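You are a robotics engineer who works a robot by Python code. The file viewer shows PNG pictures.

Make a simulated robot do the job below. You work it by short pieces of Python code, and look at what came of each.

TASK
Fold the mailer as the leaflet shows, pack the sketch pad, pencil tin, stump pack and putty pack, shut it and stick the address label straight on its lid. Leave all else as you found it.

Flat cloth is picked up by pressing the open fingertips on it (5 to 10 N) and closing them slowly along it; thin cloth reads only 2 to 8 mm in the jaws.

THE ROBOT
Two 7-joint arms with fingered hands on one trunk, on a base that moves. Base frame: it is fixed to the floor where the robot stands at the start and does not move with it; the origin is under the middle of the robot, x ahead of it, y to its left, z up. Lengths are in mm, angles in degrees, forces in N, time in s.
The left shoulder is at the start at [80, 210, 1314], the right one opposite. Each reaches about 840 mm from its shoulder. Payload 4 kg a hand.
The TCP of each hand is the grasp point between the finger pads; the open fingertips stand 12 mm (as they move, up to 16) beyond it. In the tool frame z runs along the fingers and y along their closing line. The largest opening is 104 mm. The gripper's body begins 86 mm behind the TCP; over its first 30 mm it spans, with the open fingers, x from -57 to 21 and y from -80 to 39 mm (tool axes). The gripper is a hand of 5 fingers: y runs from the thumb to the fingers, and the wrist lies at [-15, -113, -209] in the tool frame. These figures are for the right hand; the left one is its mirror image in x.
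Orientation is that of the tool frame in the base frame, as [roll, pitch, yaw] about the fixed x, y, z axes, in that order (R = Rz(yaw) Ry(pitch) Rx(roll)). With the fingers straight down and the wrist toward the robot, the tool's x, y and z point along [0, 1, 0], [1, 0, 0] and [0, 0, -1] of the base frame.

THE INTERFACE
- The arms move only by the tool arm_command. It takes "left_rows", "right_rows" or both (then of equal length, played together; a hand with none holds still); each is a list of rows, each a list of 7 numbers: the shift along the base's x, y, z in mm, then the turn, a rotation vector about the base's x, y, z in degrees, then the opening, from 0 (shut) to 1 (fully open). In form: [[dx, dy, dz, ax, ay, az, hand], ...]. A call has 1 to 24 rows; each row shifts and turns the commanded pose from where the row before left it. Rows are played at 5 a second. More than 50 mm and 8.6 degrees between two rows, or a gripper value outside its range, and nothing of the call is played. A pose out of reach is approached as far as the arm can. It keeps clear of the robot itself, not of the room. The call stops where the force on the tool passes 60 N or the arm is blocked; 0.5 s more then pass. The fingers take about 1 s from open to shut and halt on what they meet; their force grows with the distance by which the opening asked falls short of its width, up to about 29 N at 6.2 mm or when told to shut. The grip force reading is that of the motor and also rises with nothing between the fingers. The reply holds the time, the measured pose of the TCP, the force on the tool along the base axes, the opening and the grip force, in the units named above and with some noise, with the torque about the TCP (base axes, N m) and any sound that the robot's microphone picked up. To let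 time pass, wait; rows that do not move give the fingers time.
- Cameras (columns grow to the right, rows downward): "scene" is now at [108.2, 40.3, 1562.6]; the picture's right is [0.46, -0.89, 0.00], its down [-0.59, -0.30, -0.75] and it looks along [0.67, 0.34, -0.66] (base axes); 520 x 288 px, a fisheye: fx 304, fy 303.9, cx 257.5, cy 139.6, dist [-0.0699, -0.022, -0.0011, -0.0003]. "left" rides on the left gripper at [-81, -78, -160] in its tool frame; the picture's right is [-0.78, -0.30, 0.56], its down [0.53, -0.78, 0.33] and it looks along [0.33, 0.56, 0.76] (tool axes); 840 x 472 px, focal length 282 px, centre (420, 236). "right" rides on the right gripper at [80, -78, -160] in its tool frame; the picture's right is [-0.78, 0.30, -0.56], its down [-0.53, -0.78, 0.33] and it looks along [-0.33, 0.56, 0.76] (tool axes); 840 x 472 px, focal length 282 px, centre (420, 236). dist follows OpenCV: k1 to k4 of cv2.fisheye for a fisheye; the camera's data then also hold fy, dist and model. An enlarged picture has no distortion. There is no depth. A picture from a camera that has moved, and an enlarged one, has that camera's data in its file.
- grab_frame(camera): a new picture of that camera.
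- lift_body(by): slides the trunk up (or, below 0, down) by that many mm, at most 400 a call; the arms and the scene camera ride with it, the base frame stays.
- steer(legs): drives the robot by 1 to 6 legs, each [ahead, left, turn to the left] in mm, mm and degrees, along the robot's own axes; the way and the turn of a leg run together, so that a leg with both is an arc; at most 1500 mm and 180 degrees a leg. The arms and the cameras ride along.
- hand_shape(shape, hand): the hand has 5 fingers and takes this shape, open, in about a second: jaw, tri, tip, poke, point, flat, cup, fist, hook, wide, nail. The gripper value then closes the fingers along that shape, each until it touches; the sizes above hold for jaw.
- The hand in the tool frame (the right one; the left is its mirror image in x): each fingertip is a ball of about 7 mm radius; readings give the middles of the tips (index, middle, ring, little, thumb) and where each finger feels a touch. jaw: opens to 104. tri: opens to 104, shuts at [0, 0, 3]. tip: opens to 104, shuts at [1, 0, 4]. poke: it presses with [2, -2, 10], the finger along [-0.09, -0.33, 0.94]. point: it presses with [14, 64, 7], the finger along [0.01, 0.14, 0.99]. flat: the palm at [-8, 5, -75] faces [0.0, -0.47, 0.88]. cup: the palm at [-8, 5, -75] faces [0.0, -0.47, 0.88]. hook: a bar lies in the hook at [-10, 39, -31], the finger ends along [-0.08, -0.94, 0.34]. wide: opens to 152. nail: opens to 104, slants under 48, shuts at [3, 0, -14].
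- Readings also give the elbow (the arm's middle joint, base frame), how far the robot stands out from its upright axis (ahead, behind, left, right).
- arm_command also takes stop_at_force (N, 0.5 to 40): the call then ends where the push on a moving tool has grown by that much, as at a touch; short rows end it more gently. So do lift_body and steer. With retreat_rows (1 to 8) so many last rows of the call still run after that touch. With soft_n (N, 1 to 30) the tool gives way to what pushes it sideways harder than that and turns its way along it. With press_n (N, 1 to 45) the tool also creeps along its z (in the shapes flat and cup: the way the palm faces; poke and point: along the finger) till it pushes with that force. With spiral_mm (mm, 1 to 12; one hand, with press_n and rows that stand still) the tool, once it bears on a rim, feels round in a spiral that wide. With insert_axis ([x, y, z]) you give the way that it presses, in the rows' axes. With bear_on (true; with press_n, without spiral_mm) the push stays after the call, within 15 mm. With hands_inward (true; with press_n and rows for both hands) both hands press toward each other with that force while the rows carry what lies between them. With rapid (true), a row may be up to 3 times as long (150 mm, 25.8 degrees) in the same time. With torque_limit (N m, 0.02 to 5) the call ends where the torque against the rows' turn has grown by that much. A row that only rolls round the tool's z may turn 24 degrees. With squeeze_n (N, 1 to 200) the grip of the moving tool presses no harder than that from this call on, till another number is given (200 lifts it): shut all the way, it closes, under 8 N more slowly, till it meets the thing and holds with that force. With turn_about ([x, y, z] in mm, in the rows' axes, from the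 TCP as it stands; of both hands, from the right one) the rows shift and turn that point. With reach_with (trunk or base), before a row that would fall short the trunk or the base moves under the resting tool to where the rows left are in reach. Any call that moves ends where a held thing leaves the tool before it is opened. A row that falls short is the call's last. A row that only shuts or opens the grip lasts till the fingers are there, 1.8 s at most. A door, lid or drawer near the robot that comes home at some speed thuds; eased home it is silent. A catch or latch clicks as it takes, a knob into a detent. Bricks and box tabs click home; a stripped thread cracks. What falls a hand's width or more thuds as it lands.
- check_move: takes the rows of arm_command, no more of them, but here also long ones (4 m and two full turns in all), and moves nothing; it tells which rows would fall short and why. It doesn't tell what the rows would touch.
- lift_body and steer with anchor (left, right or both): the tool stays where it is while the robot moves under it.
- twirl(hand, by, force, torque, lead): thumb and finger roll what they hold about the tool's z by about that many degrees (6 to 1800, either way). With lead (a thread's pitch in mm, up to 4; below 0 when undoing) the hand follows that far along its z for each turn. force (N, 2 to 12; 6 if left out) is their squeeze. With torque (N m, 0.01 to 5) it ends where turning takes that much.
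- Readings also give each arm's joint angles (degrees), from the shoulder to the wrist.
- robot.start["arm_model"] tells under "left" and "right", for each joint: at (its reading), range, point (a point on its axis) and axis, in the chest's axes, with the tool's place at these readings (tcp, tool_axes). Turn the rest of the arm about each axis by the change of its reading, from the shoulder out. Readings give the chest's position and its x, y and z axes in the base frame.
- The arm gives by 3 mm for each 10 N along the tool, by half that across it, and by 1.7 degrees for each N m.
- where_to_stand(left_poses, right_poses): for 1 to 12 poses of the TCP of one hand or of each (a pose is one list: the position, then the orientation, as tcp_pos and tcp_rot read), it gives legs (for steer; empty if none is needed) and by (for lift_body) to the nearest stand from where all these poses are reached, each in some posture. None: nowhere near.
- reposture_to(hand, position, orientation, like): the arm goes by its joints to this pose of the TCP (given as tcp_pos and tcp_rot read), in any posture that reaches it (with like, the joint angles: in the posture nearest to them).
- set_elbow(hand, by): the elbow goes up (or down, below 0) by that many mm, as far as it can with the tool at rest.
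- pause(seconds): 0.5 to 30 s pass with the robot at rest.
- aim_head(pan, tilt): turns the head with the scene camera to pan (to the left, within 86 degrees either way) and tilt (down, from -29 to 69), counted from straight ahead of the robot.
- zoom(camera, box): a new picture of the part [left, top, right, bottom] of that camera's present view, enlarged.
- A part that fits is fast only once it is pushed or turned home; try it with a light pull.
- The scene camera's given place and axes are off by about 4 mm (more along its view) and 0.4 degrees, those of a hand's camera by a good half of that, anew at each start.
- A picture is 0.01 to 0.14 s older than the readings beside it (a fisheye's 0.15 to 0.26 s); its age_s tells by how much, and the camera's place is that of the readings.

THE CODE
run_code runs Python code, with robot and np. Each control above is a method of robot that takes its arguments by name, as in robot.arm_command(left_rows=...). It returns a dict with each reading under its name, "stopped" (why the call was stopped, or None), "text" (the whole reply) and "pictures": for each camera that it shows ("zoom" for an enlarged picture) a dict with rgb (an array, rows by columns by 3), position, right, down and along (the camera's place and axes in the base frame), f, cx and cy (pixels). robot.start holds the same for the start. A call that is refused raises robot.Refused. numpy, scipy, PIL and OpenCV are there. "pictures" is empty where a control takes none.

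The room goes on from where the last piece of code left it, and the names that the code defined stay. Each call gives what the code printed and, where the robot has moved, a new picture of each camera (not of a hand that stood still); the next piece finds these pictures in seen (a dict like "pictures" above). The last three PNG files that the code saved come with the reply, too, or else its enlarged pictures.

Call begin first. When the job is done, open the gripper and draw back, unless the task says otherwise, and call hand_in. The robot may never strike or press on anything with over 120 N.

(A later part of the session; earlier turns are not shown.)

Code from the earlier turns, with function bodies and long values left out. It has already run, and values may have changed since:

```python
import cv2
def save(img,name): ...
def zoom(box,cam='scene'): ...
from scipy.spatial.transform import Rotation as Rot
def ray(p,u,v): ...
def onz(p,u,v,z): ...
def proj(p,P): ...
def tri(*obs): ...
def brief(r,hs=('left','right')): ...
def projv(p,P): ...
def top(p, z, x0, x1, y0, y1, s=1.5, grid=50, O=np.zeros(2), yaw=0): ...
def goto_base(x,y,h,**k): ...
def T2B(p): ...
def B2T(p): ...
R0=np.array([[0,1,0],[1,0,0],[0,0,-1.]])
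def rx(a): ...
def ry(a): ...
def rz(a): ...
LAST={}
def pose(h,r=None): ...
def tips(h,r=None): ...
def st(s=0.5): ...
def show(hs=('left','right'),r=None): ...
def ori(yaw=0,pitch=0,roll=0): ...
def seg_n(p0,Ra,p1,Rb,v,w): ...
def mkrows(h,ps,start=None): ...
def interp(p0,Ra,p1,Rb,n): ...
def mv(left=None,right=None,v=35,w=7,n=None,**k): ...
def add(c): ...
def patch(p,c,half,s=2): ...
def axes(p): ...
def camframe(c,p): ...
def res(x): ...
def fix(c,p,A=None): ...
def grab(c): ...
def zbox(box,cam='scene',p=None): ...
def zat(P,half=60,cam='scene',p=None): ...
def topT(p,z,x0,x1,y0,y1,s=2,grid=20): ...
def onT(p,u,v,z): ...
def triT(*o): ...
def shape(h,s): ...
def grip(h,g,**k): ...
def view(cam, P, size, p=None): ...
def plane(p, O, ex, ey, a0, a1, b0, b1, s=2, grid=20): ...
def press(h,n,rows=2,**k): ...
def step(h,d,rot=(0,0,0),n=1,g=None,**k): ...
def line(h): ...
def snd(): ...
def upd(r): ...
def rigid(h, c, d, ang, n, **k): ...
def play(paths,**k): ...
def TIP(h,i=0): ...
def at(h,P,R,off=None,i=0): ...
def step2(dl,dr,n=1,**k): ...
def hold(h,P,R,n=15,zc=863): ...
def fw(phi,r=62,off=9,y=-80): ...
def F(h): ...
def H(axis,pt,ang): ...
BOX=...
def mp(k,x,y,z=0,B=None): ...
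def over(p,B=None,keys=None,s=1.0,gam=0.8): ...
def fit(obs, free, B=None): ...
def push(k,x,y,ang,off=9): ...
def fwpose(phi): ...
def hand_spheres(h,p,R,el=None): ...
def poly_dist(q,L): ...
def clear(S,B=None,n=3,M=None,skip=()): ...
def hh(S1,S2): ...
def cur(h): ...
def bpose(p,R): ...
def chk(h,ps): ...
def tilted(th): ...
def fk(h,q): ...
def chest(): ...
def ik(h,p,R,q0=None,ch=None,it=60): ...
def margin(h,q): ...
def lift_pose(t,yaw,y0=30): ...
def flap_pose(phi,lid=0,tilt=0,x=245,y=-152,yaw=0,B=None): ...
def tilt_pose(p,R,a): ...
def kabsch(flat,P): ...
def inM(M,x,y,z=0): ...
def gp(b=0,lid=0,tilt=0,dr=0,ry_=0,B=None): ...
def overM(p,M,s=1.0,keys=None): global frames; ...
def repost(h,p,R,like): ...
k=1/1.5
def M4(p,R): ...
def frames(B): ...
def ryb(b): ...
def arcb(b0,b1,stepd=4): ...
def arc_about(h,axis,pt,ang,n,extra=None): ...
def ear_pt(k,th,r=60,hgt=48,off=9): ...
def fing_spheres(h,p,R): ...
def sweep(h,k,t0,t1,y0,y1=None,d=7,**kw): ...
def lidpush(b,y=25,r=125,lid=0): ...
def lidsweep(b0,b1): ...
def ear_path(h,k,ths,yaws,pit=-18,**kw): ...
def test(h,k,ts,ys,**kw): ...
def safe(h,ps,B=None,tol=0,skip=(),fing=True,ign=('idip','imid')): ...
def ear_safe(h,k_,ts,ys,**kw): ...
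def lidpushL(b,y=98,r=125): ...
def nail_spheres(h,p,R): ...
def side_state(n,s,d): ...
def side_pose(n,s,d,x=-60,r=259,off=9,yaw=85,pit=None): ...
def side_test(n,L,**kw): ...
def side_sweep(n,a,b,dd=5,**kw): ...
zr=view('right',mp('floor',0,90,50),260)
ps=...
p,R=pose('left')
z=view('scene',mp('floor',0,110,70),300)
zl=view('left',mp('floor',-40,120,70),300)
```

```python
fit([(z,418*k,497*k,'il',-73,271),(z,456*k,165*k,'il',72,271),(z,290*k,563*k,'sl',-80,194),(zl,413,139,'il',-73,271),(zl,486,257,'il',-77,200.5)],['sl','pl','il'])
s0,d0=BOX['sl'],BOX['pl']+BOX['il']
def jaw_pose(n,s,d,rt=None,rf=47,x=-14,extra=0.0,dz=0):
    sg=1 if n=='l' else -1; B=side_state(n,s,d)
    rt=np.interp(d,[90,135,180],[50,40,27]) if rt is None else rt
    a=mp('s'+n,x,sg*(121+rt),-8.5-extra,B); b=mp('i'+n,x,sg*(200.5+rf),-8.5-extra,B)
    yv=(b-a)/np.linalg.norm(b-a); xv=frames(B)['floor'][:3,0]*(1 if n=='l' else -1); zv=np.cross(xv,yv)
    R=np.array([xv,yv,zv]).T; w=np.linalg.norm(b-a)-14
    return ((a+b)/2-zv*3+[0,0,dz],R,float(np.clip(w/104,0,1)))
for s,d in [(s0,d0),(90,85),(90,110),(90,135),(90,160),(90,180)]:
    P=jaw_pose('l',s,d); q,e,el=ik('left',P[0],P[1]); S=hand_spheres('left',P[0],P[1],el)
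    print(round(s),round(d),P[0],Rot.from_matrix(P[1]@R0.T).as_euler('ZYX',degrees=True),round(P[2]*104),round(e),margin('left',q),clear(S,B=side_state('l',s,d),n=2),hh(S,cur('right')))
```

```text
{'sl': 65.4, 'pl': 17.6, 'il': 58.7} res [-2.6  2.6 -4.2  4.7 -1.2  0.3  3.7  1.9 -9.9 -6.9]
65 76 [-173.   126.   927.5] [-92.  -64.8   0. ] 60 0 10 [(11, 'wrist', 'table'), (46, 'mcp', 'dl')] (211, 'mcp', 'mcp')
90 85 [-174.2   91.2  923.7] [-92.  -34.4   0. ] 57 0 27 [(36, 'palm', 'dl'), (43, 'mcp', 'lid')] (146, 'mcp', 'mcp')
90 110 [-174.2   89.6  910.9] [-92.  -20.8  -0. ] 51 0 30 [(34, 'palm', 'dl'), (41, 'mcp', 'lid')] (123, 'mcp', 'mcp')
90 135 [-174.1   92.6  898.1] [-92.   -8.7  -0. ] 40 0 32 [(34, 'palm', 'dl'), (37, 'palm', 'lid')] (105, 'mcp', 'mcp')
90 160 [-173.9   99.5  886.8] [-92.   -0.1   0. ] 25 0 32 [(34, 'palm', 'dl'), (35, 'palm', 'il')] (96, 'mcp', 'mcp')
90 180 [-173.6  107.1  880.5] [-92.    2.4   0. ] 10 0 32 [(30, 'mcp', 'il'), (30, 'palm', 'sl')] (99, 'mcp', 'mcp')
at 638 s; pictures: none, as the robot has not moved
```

```python
def fing_pose(n,s,d,pit,w,rf=48,x=-14,extra=0):
    sg=1 if n=='l' else -1; B=side_state(n,s,d); b=mp('i'+n,x,sg*(200.5+rf),-8.5-extra,B); R=ori(BOX['yaw']-sg*90,pit)
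    return (b-R@np.array([0,7+w/2,3]),R,w/104)
def gpath(h,keys,n):
    out=[]
    for A,Bq in zip(keys[:-1],keys[1:]):
        for t,P in zip(np.linspace(0,1,n+1)[1:],interp(A[0],A[1],Bq[0],Bq[1],n)): out.append((P[0],P[1],A[2]+(Bq[2]-A[2])*t))
    return out
shape('left','jaw'); grip('left',0.85)
K=[fing_pose('l',s0,d0,-25,88,extra=18),fing_pose('l',s0,d0,-25,88),fing_pose('l',78,88,-25,82),fing_pose('l',90,100,-25,72),jaw_pose('l',90,105)]
safe('left',K[:2],B=side_state('l',s0,d0))
mv(left=(K[0][0]+[0,15,20],K[0][1])); mv(left=K[0],v=12)
play({'left':gpath('left',K,4)+[K[-1]]*3},squeeze_n=14); line('left')
ps=[jaw_pose('l',90,d) for d in np.linspace(105,150,10)[1:]]
play({'left':ps+[ps[-1]]*3}); line('left')
BOX.update(side_state('l',90,150))
zl=view('left',mp('floor',-40,100,40),220); save(over(zl),'t3.png'); zr=view('right',mp('floor',0,90,30),240); save(over(zr),'t2.png')
```

```text
clear (41, 'mcp', 'dl')
l [-172.7   91.1  914. ] F [-0.2  2.6  1. ] w 52.8 touch [[-179.5, 60.5, 917.6], [-162.5, 54.9, 916.5], None, None, [-172.6, 114.6, 898.1]]  
l [-175.4   98.   890.2] F [0.6 5.  1.6] w 34.5 touch [[-182.0, 79.3, 885.4], [-164.1, 79.9, 885.9], None, None, [-174.8, 114.1, 887.3]]
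at 650 s; pictures: scene, left, t3.png, t2.png
```

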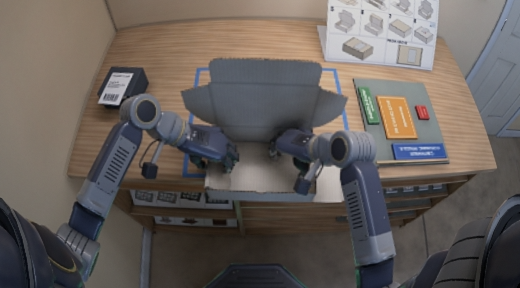

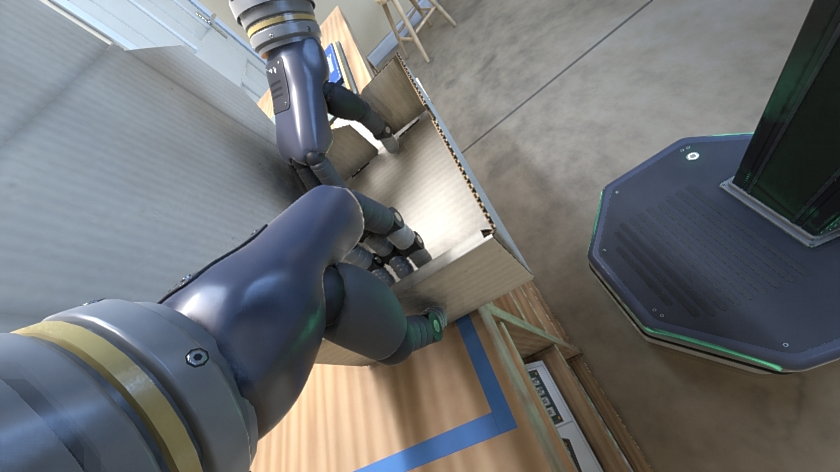

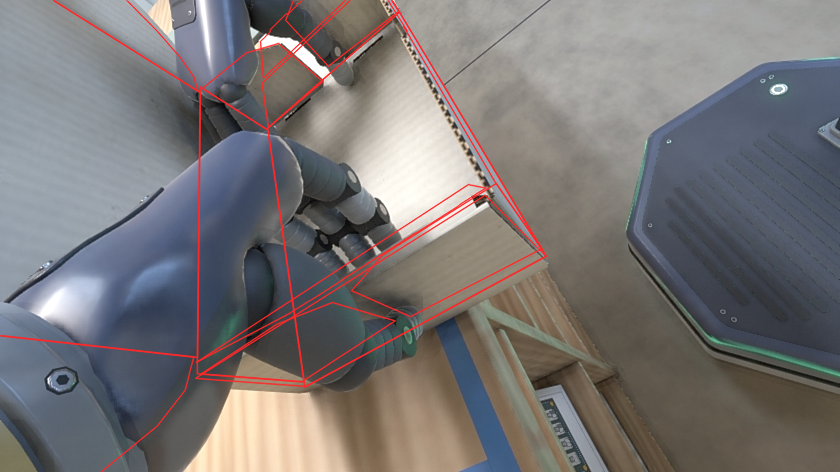

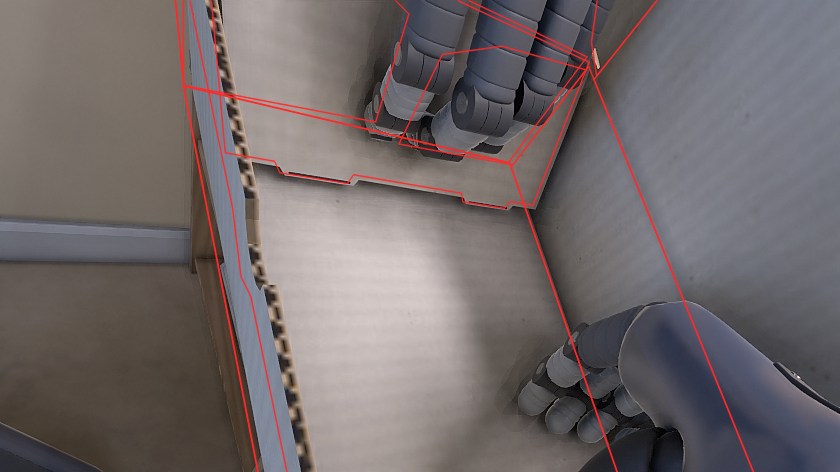

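```python
def sh(P,d): return (P[0]+np.array(d,float),P[1],P[2])
ps=[sh(jaw_pose('l',90,d),[0,2,0]) for d in np.linspace(150,168,6)[1:]]
play({'left':ps+[ps[-1]]*3}); line('left'); print(LAST['left_gripper_force'])
zr=view('right',mp('floor',0,100,10),200); save(zr['rgb'],'t.png')
ps=[sh(jaw_pose('l',90,d),[0,2,0]) for d in np.linspace(168,182,6)[1:]]
play({'left':ps+[ps[-1]]*3}); line('left'); print(LAST['left_gripper_force'])
BOX.update(side_state('l',90,180))
zl=view('left',mp('floor',-60,110,50),160); save(zl['rgb'],'t3.png'); zr=view('right',mp('floor',0,100,10),200); save(zr['rgb'],'t2.png')
```

```text
l [-174.1  104.3  887.3] F [-1.1  6.   7.5] w 25.9 touch [[-180.0, 91.4, 882.5], [-162.9, 91.1, 881.9], [-147.0, 90.9, 885.1], None, [-174.8, 115.6, 885.8]]  
14.1
OFF left [-2.  -3.9  4.7] 0.8 ["left joints allow a turn about the tool's z of: [150.0, -200.0]"]
l [-175.6  105.9  885. ] F [-1.6 -2.8 17. ] w 26.4 touch [[-180.9, 91.4, 878.8], [-162.5, 89.6, 878.4], [-148.3, 91.2, 882.1], None, [-174.7, 115.7, 884.6]]  
13.9
at 653 s; pictures: scene, left, t.png, t3.png, t2.png
```

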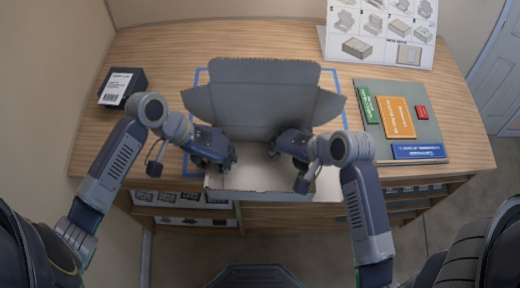

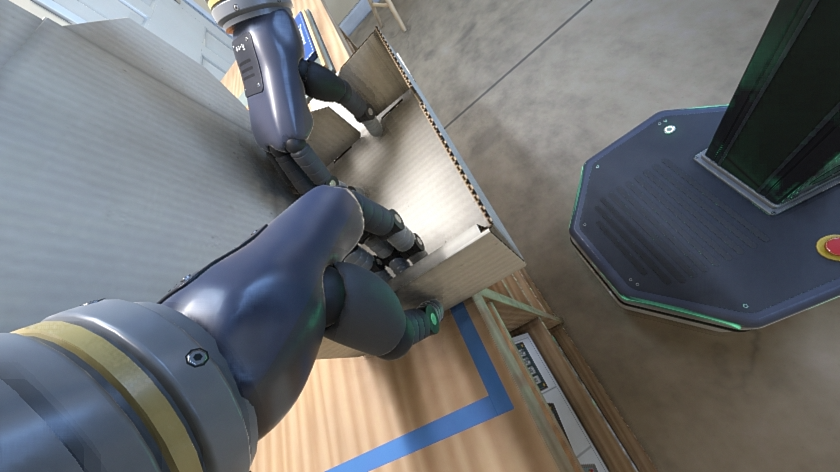

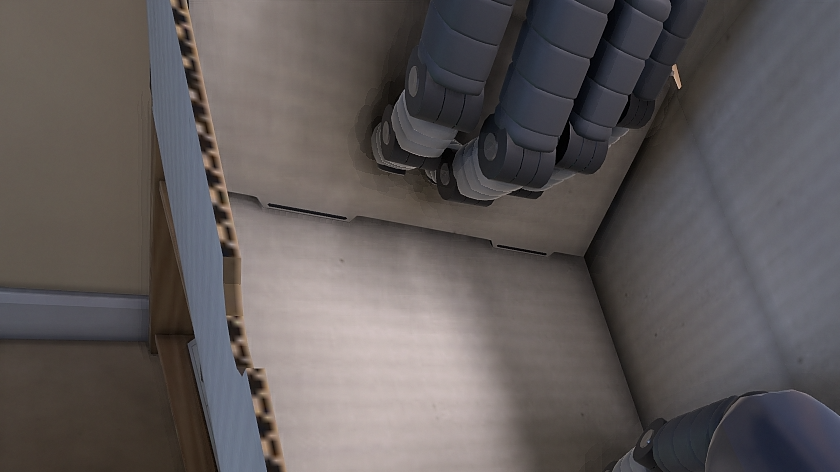

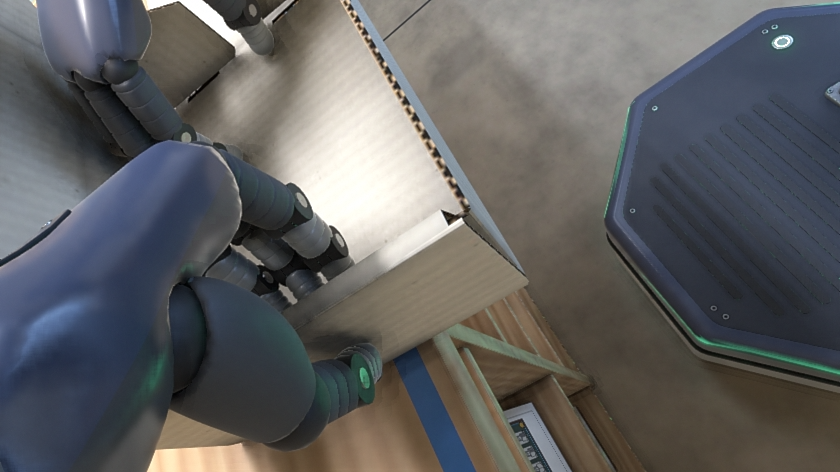

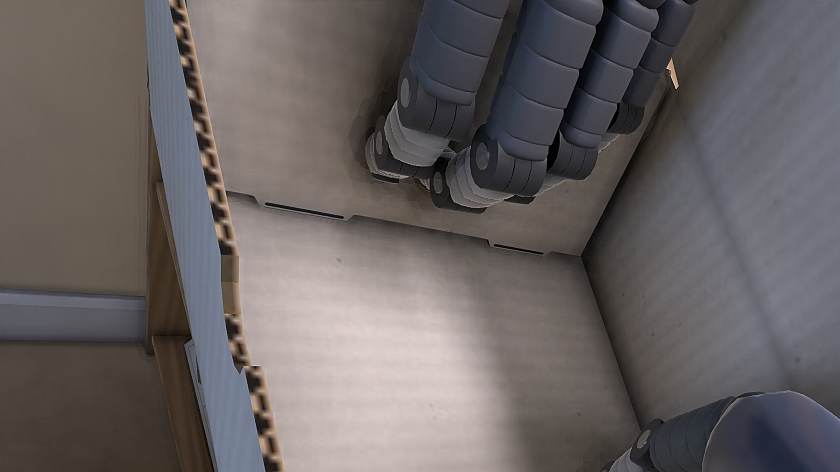

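```python
for i in range(6):
    step('left',[0,0,2]); st(); line('left')
    if LAST['left_gripper_width']<14 or F('left')[2]<-4: break
zl=view('left',mp('floor',-60,110,50),160); save(zl['rgb'],'t3.png'); zr=view('right',mp('floor',0,100,10),200); save(zr['rgb'],'t2.png')
```

```text
l [-175.9  106.2  885. ] F [ 0.8 -3.2 12.5] w 28.1 touch [[-182.1, 91.4, 879.1], [-162.9, 89.8, 878.5], [-148.6, 91.7, 883.9], None, [-174.9, 115.8, 884.8]]  
l [-174.6  105.4  885.8] F [-0.3 -2.7  9.2] w 25.0 touch [[-181.3, 90.8, 879.3], [-161.8, 90.6, 878.1], [-147.1, 91.6, 883.6], None, [-174.5, 115.2, 884.6]]  
l [-175.2  105.3  886.5] F [ 1.1 -2.9  6.9] w 24.1 touch [[-181.8, 92.1, 880.7], [-163.4, 91.2, 878.6], [-148.5, 91.4, 885.0], None, [-174.8, 115.7, 885.8]]  
l [-174.   106.2  886.7] F [ 1.4 -3.5  1.8] w 23.7 touch [[-180.9, 92.4, 881.3], [-163.2, 91.0, 879.4], [-147.2, 92.2, 885.1], None, [-174.1, 115.1, 885.0]]  
l [-174.   106.3  887. ] F [ 1.3 -1.3  0.3] w 23.4 touch [[-180.7, 92.8, 881.4], [-163.8, 91.1, 880.0], [-147.3, 92.1, 885.1], None, [-173.8, 115.9, 884.9]]  
l [-175.1  106.6  886.8] F [-0.6 -4.6  0.1] w 22.4 touch [[-181.0, 93.1, 881.6], [-164.5, 91.5, 879.7], [-148.5, 93.2, 884.7], None, [-175.3, 115.2, 884.7]]
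at 659 s; pictures: scene, left, t3.png, t2.png
```

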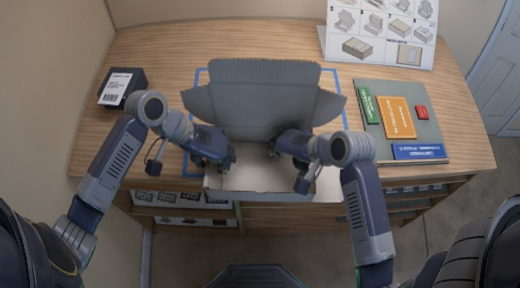

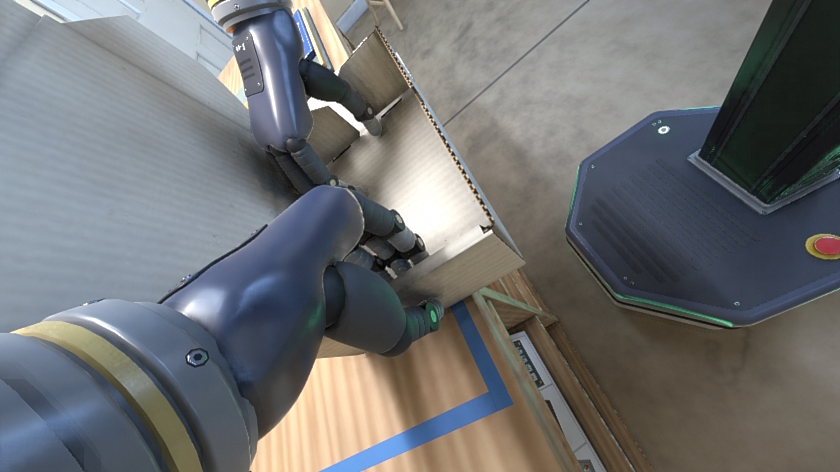

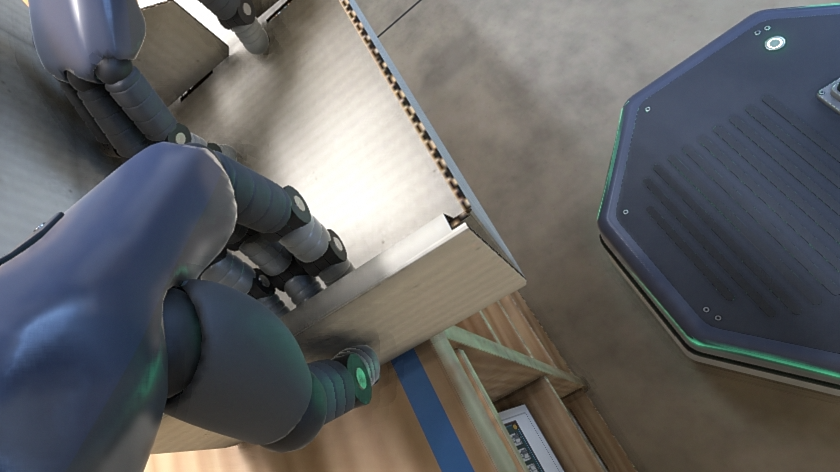

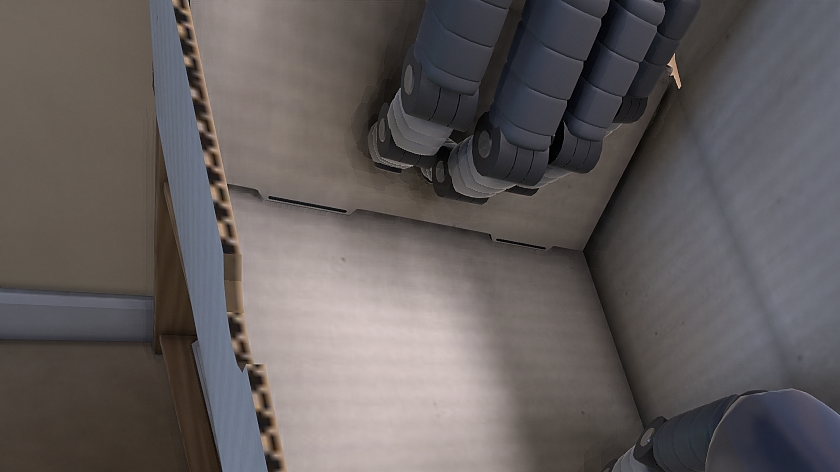

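```python
def toBox(P): return (np.linalg.inv(frames(BOX)['floor'])@np.append(P,1))[:3]
print(toBox(onT(zr,308,209,852.5)),toBox(onT(zr,522,249,852.5)),toBox(onT(zr,583,249,854)))
r=step('left',[0,0,1.5],g=0.0,squeeze_n=22); st(1); line('left'); print(LAST['left_gripper_force'])
step('left',[0,0,1.5]); st(1); line('left')
zl=view('left',mp('floor',-70,115,70),70); save(zl['rgb'],'t3.png'); zr=view('right',mp('floor',0,100,10),200); save(zr['rgb'],'t2.png')
```

```text
[-38.1  93.7   1.5] [46.6 92.7  1.5] [80.4 97.5  3. ]
l [-173.   107.5  888. ] F [ 0.1 -1.5  0.4] w 16.2 touch [[-179.2, 97.3, 883.0], [-161.4, 95.7, 882.9], [-146.1, 96.2, 887.9], None, [-172.5, 115.9, 886.2]]  
21.2
l [-176.2  107.2  891.5] F [1.6 1.4 0.2] w 14.1 touch [[-182.7, 98.8, 887.5], [-165.7, 98.3, 886.5], [-148.8, 98.6, 891.5], None, [-175.6, 114.2, 889.5]]
at 664 s; pictures: scene, left, t3.png, t2.png
```

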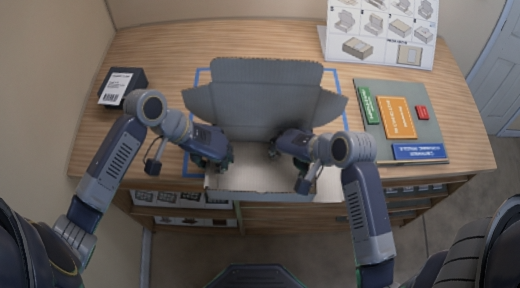

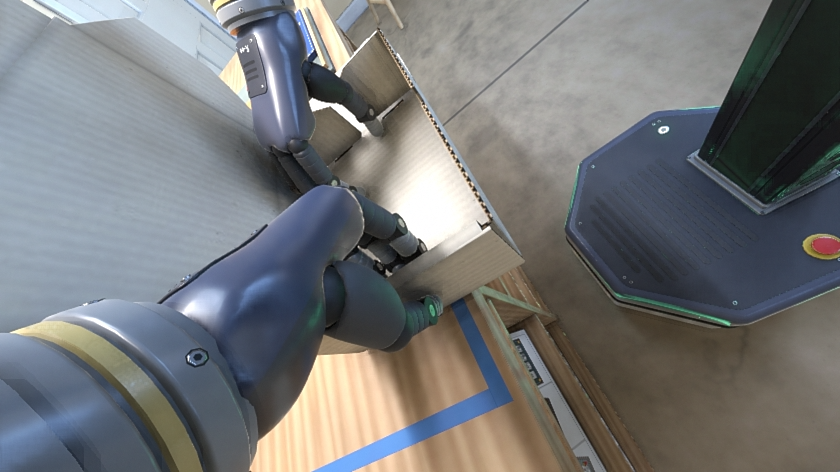

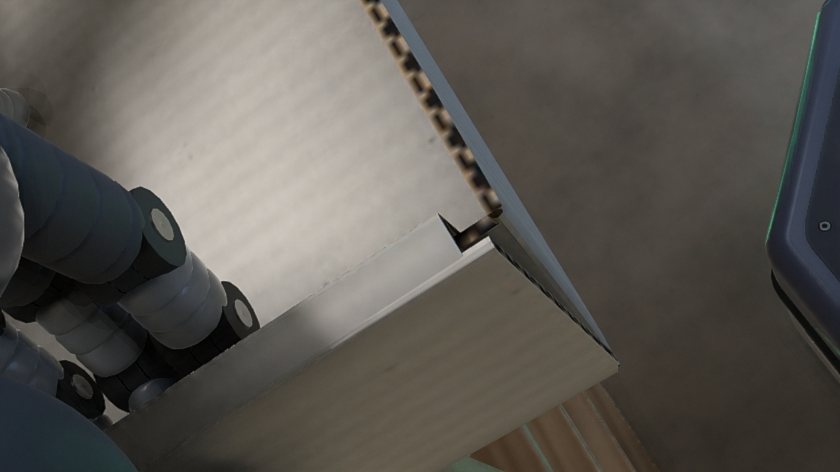

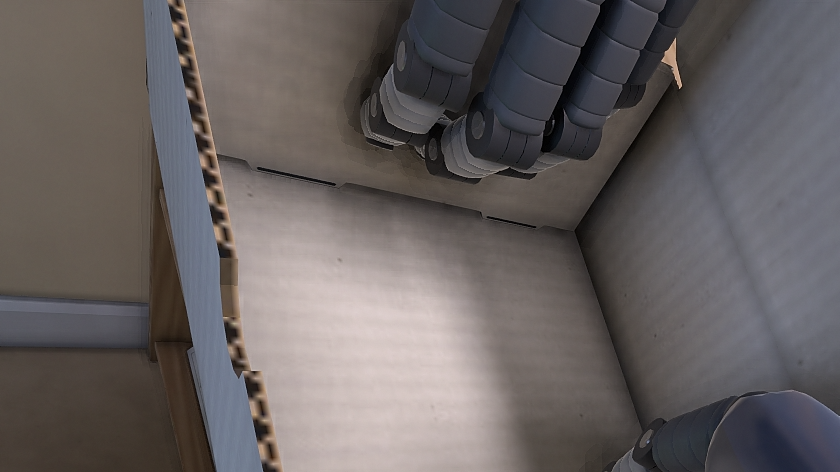

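```python
print(toBox(onT(zr,296,180,852.5)),toBox(onT(zr,511,226,852.5)))
r=step('left',[0,0,-1.5],g=0.0,squeeze_n=200); st(1.5); line('left'); print(LAST['left_gripper_force'])
zr=view('right',mp('floor',0,105,10),170); save(zr['rgb'],'t2.png'); print(r['text'][-300:])
```

```text
[-39.6 105.4   1.5] [ 45.3 105.    1.5]
l [-175.3  109.3  889.6] F [-0.4  5.9 -0.4] w 8.2 touch [[-182.3, 104.4, 885.9], [-165.4, 103.9, 887.9], [-148.7, 103.5, 890.4], [-132.9, 103.3, 901.6], [-175.6, 113.4, 888.0]]  
29.2
[150.0, -200.0]
trunk travel left (down, up): [-685.0, 155.0]
robot x, y, heading: [304.3, 947.9, -5.2]
stands out: [488.0, 270.0, 414.0, 299.0]
chest position: [301.2, 948.6, 1309.5]
chest axes: [[0.9955, -0.095, -0.0002], [0.095, 0.9955, -0.0011], [0.0003, 0.0011, 1.0]]
head pan, tilt: [0.0, 60.0]
at 666 s; pictures: scene, left, t2.png
```

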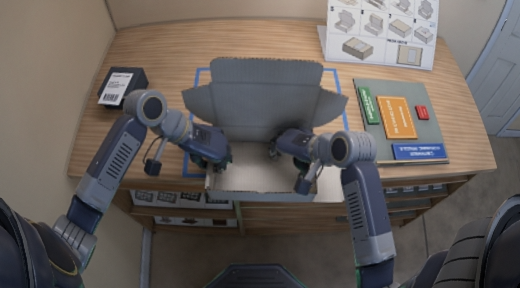

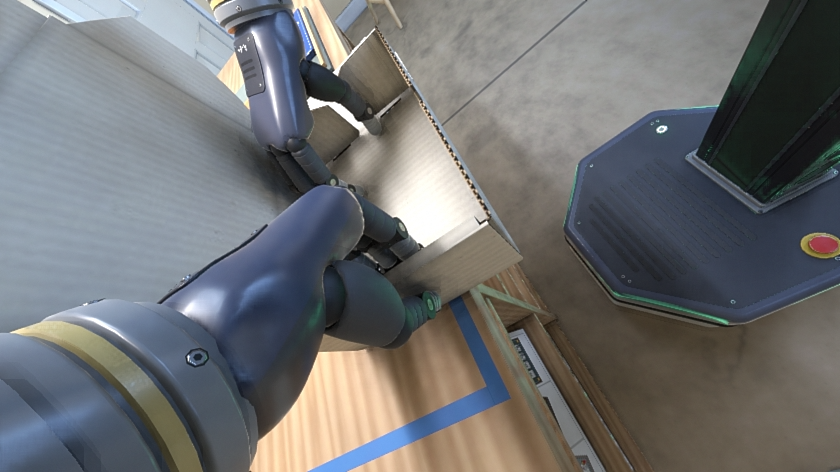

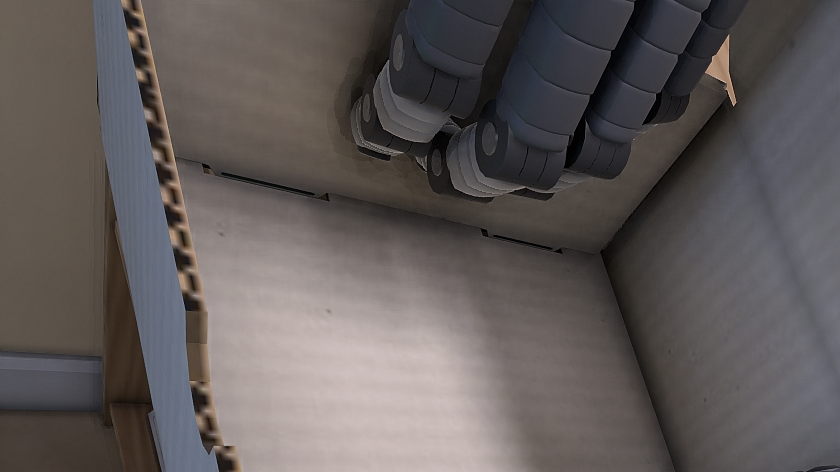

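```python
step('left',[0,1,-3]); st(); line('left')
step('left',[0,0,-3]); st(); line('left')
step('left',[0,0,3]); r=grip('left',0.25); st(1); line('left')
zr=view('right',mp('floor',0,105,10),170); save(zr['rgb'],'t2.png'); zl=view('left',mp('floor',-70,115,70),70); save(zl['rgb'],'t3.png')
```

```text
l [-175.4  110.2  887.7] F [-0.4  4.4 -0.3] w 8.1 touch [[-181.2, 105.5, 884.4], [-164.8, 104.5, 885.9], [-148.2, 104.8, 888.3], [-132.1, 103.9, 898.6], [-175.0, 115.5, 886.6]]  
l [-175.7  110.1  887.2] F [0.2 5.1 3.2] w 8.1 touch [[-181.1, 105.7, 884.3], [-165.4, 105.0, 886.0], [-149.0, 104.2, 887.4], [-133.4, 103.8, 898.9], [-175.9, 115.3, 885.4]]  
SOUND ['heard: click, click, click, click']
l [-175.6  108.6  886.3] F [-0.5 -0.5 -0.1] w 25.5 touch None
at 672 s; pictures: scene, left, t2.png, t3.png
```

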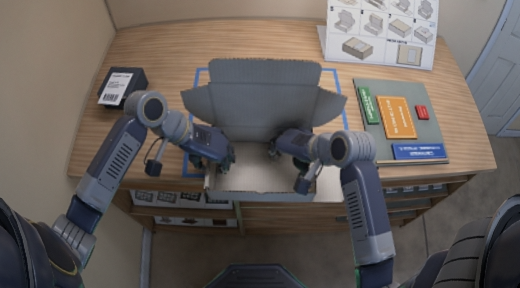

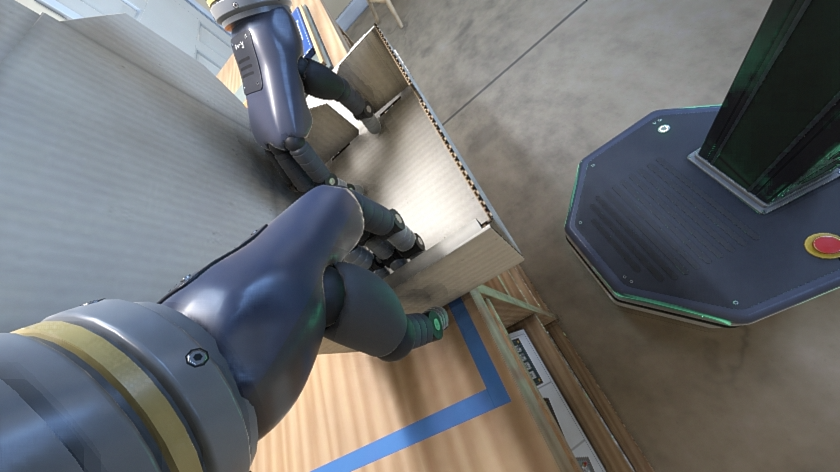

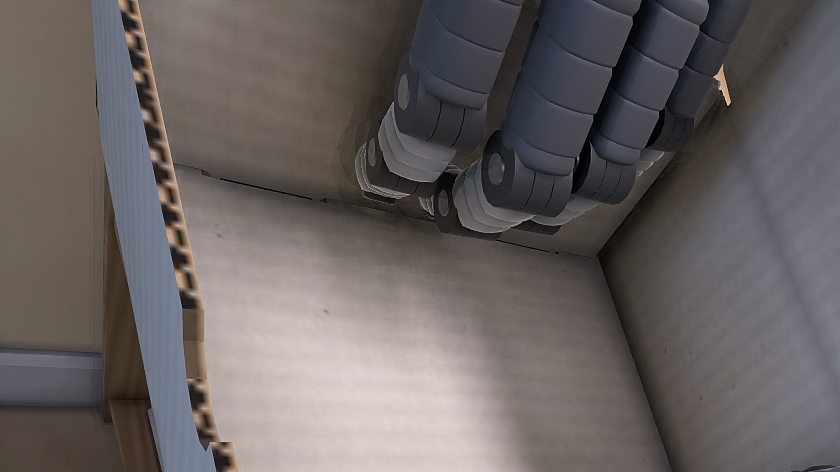

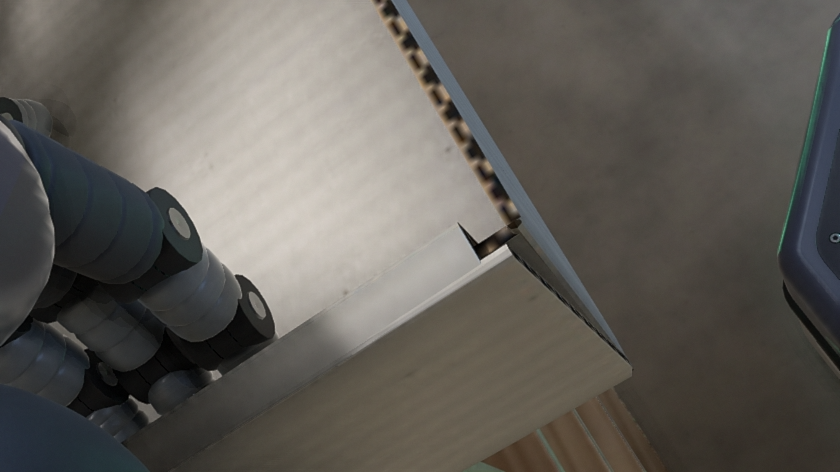

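```python
p,R=pose('left'); mv(left=(p+[-5,0,75],R),v=15); mv(left=([-230,200,1000],ori(-50)))
step('right',[0,0,25]); p,R=pose('right'); mv(right=(p+[-15,0,80],R)); mv(right=([-230,-230,1000],ori(50)))
st(); z=view('scene',mp('floor',0,-40,40),460); zr=view('right',mp('floor',0,-100,30),320); save(over(z,s=2),'t.png'); save(over(zr),'t2.png'); save(cv2.resize(z['rgb'],None,fx=2,fy=2,interpolation=cv2.INTER_CUBIC),'t3.png')
```

```text
at 680 s; pictures: scene, right, left, t.png, t2.png, t3.png
```

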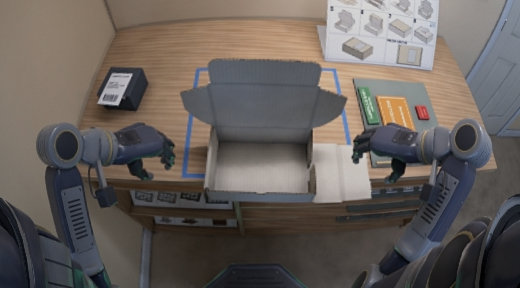

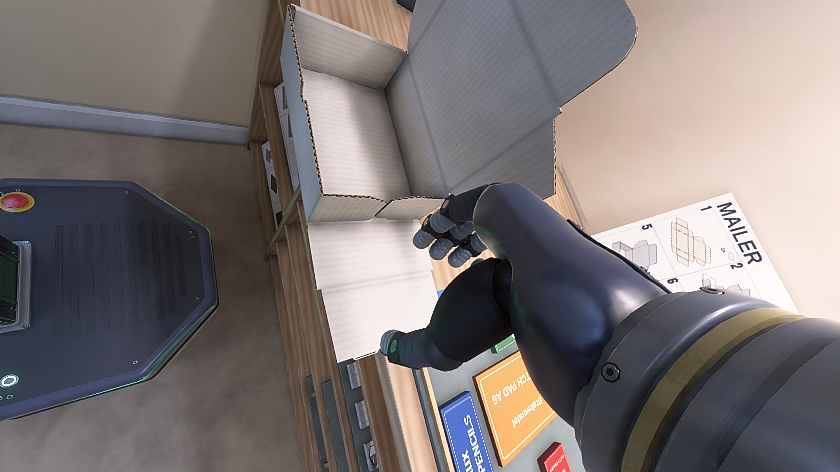

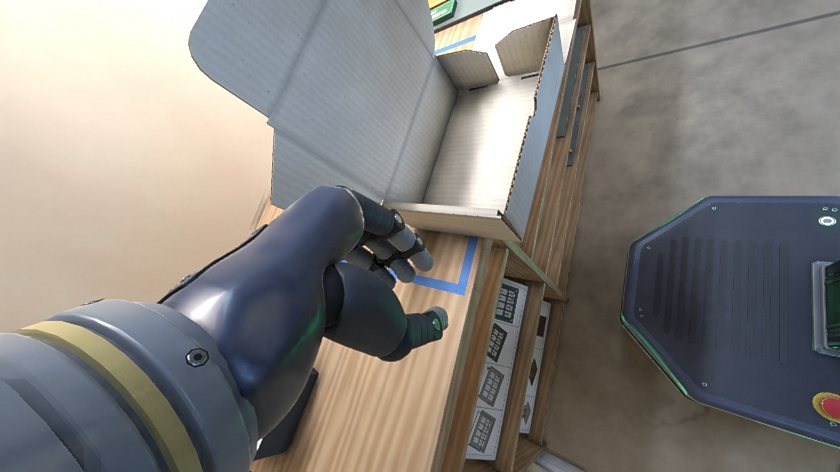

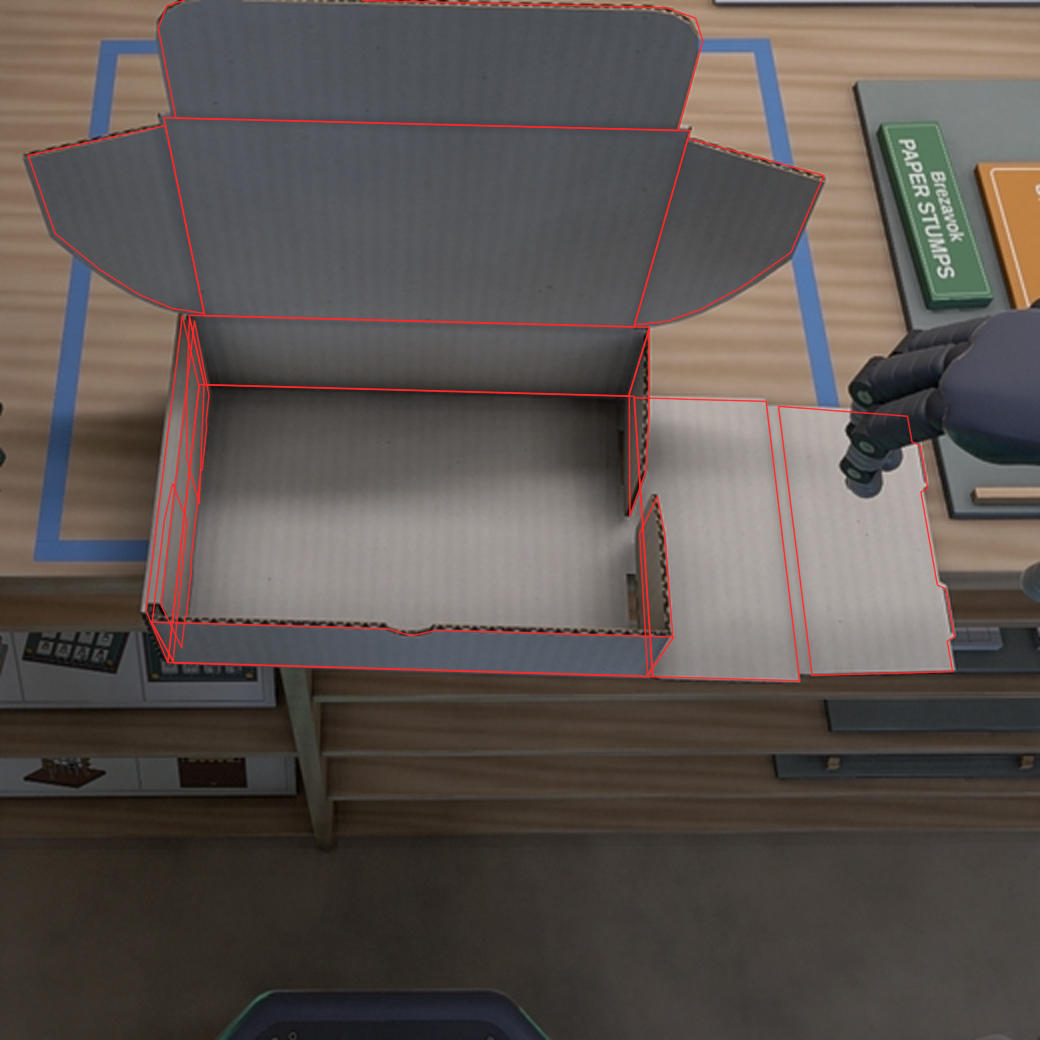

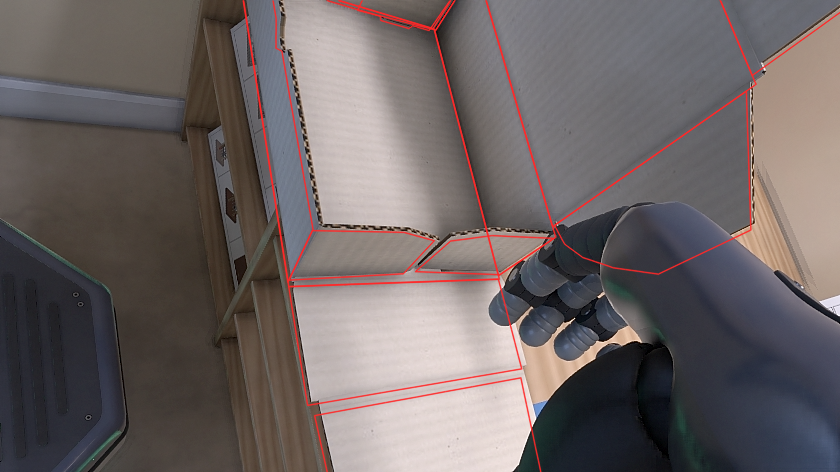

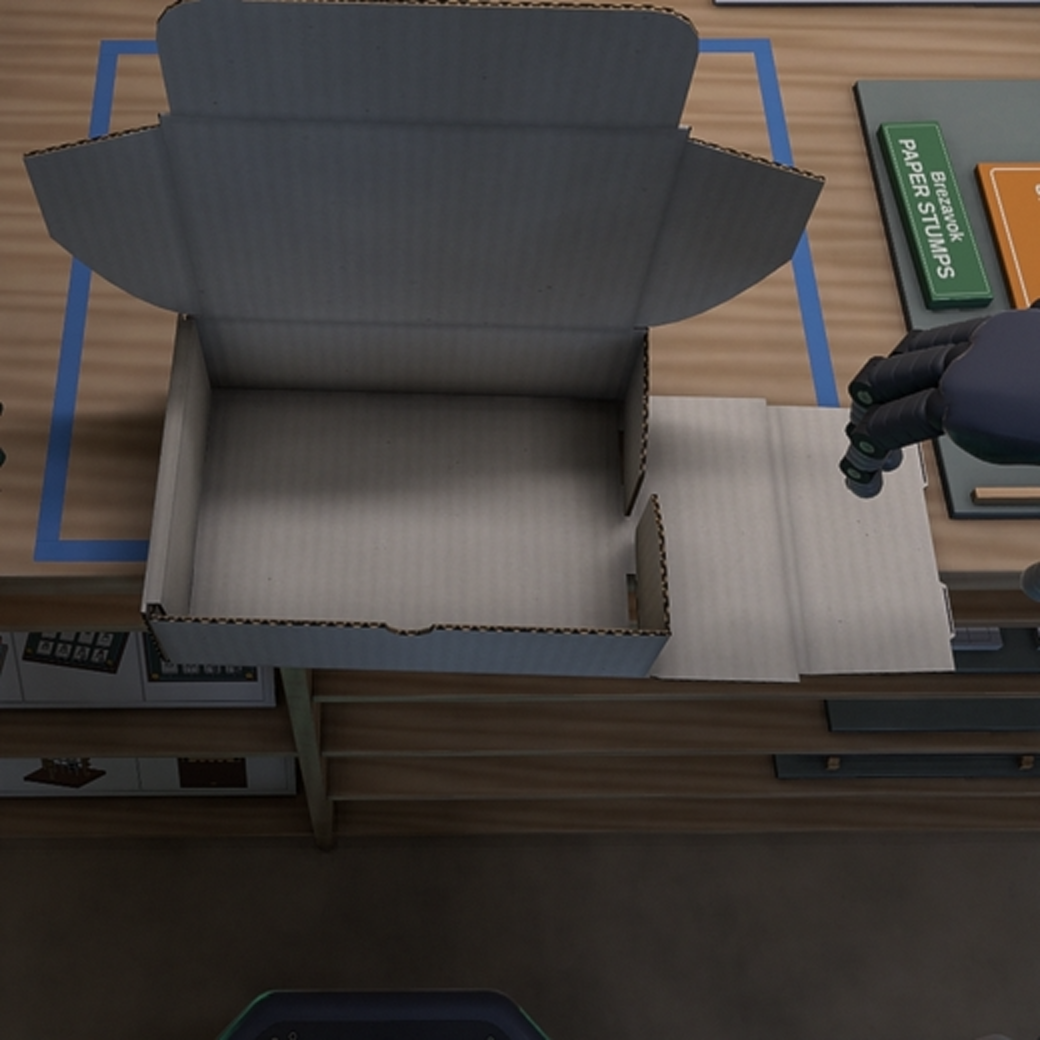

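```python
BOX.update(f=87.5)
HL=mp('floor',8,56); RH=ori(-48+BOX['yaw'])
safe('left',[(HL+[0,0,12],RH),(HL+[0,0,100],RH)])
grip('left',0.6); mv(left=(HL+[-15,10,120],RH)); mv(left=(HL+[0,0,90],RH)); hold('left',HL,RH,n=24)
shape('right','nail'); grip('right',0.45); st(); TH=TIP('right',4)
side_test('r',[(-2,0),(20,0),(45,0),(85,10),(90,45)])
for d,pit in ((70,-5),(90,3),(110,15)): side_test('r',[(90,d)],pit=pit,r=256,x=-52)
```

```text
clear (11, 'mcp', 'lid')
l [-150.5   45.1  863.8] F [ 1.9  0.9 21.2] w 61.8 touch [[-131.3, 7.0, 853.3], [-118.6, 22.0, 853.1], None, None, [-181.8, 76.2, 852.9]]  
-2 0 [-227.5 -233.6  840.4] 0 4 [(8, 'itip', 'ir'), (12, 'itip', 'sr'), (19, 'cur', 'table')] (223, 'ipip', 'mcp')
20 0 [-227.4 -228.7  892.9] 0 4 [(14, 'thIP', 'ir'), (37, 'itip', 'sr'), (46, 'thIP', 'table')] (215, 'idip2', 'mcp')
45 0 [-226.4 -199.9  945.4] 0 5 [(16, 'cur', 'ir'), (62, 'itip', 'sr'), (66, 'itip', 'efr')] (192, 'idip2', 'mcp')
85 10 [-223.2 -106.2  986.5] 0 13 [(9, 'cur', 'ir'), (60, 'thIP', 'sr'), (66, 'thIP', 'efr')] (98, 'ipip', 'cam')
90 45 [-221.6  -59.3  970.2] 0 21 [(12, 'cur', 'ir'), (47, 'thIP', 'sr'), (49, 'thIP', 'efr')] (50, 'ipip', 'cam')
90 70 [-213.3  -45.4  945.2] 0 17 [(12, 'thIP', 'ir'), (37, 'thIP', 'sr'), (38, 'thIP', 'efr')] (39, 'ipip', 'palm')
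90 90 [-213.2  -40.   921.7] 0 19 [(7, 'thIP', 'ir'), (27, 'thIP', 'f'), (31, 'thIP', 'efr')] (27, 'ipip', 'palm')
90 110 [-213.7  -43.5  895.3] 0 18 [(4, 'thIP', 'ir'), (20, 'thIP', 'f'), (27, 'thIP', 'efr')] (15, 'mcp', 'palm')
at 692 s; pictures: scene, right, left
```

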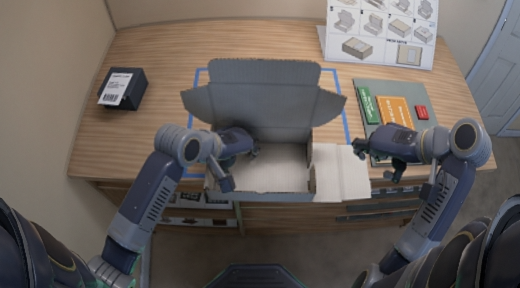

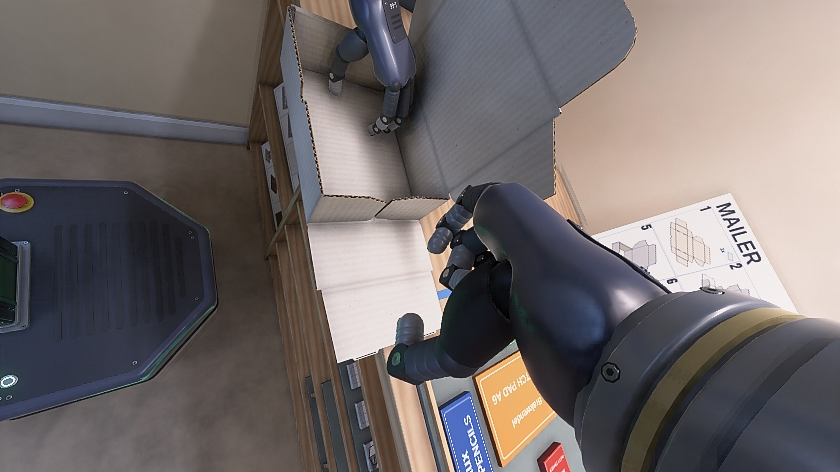

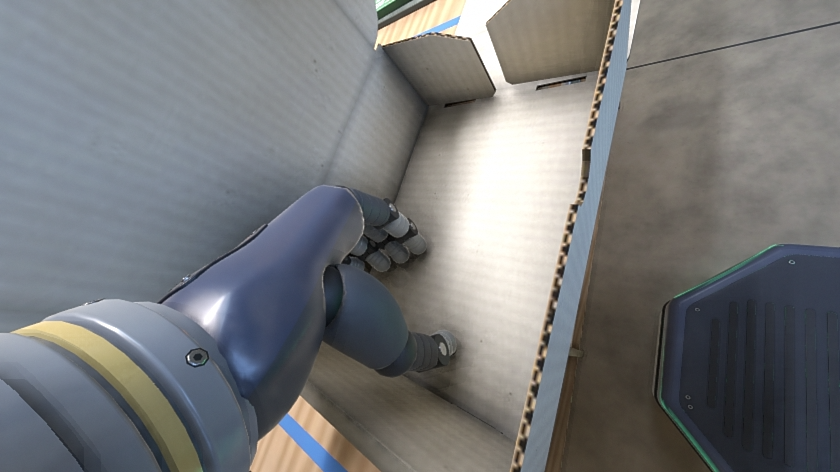

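```python
P=side_pose('r',-1,0,x=-56,yaw=80)
chk('right',[(P[0]+[0,-36,60],P[1]),(P[0]+[0,-36,-3],P[1]),P,side_pose('r',45,0,x=-56,yaw=80),side_pose('r',90,45,x=-56,yaw=80)])
mv(right=(P[0]+[0,-36,60],P[1])); mv(right=(P[0]+[0,-36,-3],P[1]),v=15); mv(right=P,v=8); line('right'); print(tips('right')[4],LAST['right_joint angles'])
side_sweep('r',(-1,0),(15,0),dd=3,x=-56,yaw=80); side_sweep('r',(15,0),(45,0),x=-56,yaw=82)
BOX.update(side_state('r',40,10))
z=view('scene',mp('floor',0,-130,60),380); save(over(z,s=1.5),'t.png')
```

```text
right every row is in reach
right fingertips at the last pose, as now bent (base frame): [[658.0, 870.0, 991.0], [656.0, 829.0, 1016.0], [670.0, 820.0, 1023.0], [680.0, 814.0, 1030.0], [641.0, 813.0, 979.0]]
r [-219.9 -234.7  843.9] F [ 0.9 -0.2  0.8] w 46.1 touch None  
[-227.6 -268.   840.9] [68.5, 13.6, -33.2, 66.1, 67.8, -108.2, -112.3]
(15, 0) r [-221.3 -231.3  880.6] F [ 0.5 -0.4  0.5] w 46.3 touch [None, None, None, None, [-230.1, -262.0, 884.2]]  
(45, 0) r [-221.1 -202.2  945.5] F [ 0.5 -0.7  0.3] w 45.9 touch [None, None, None, None, [-228.5, -229.9, 947.5]]
at 700 s; pictures: scene, right, t.png
```

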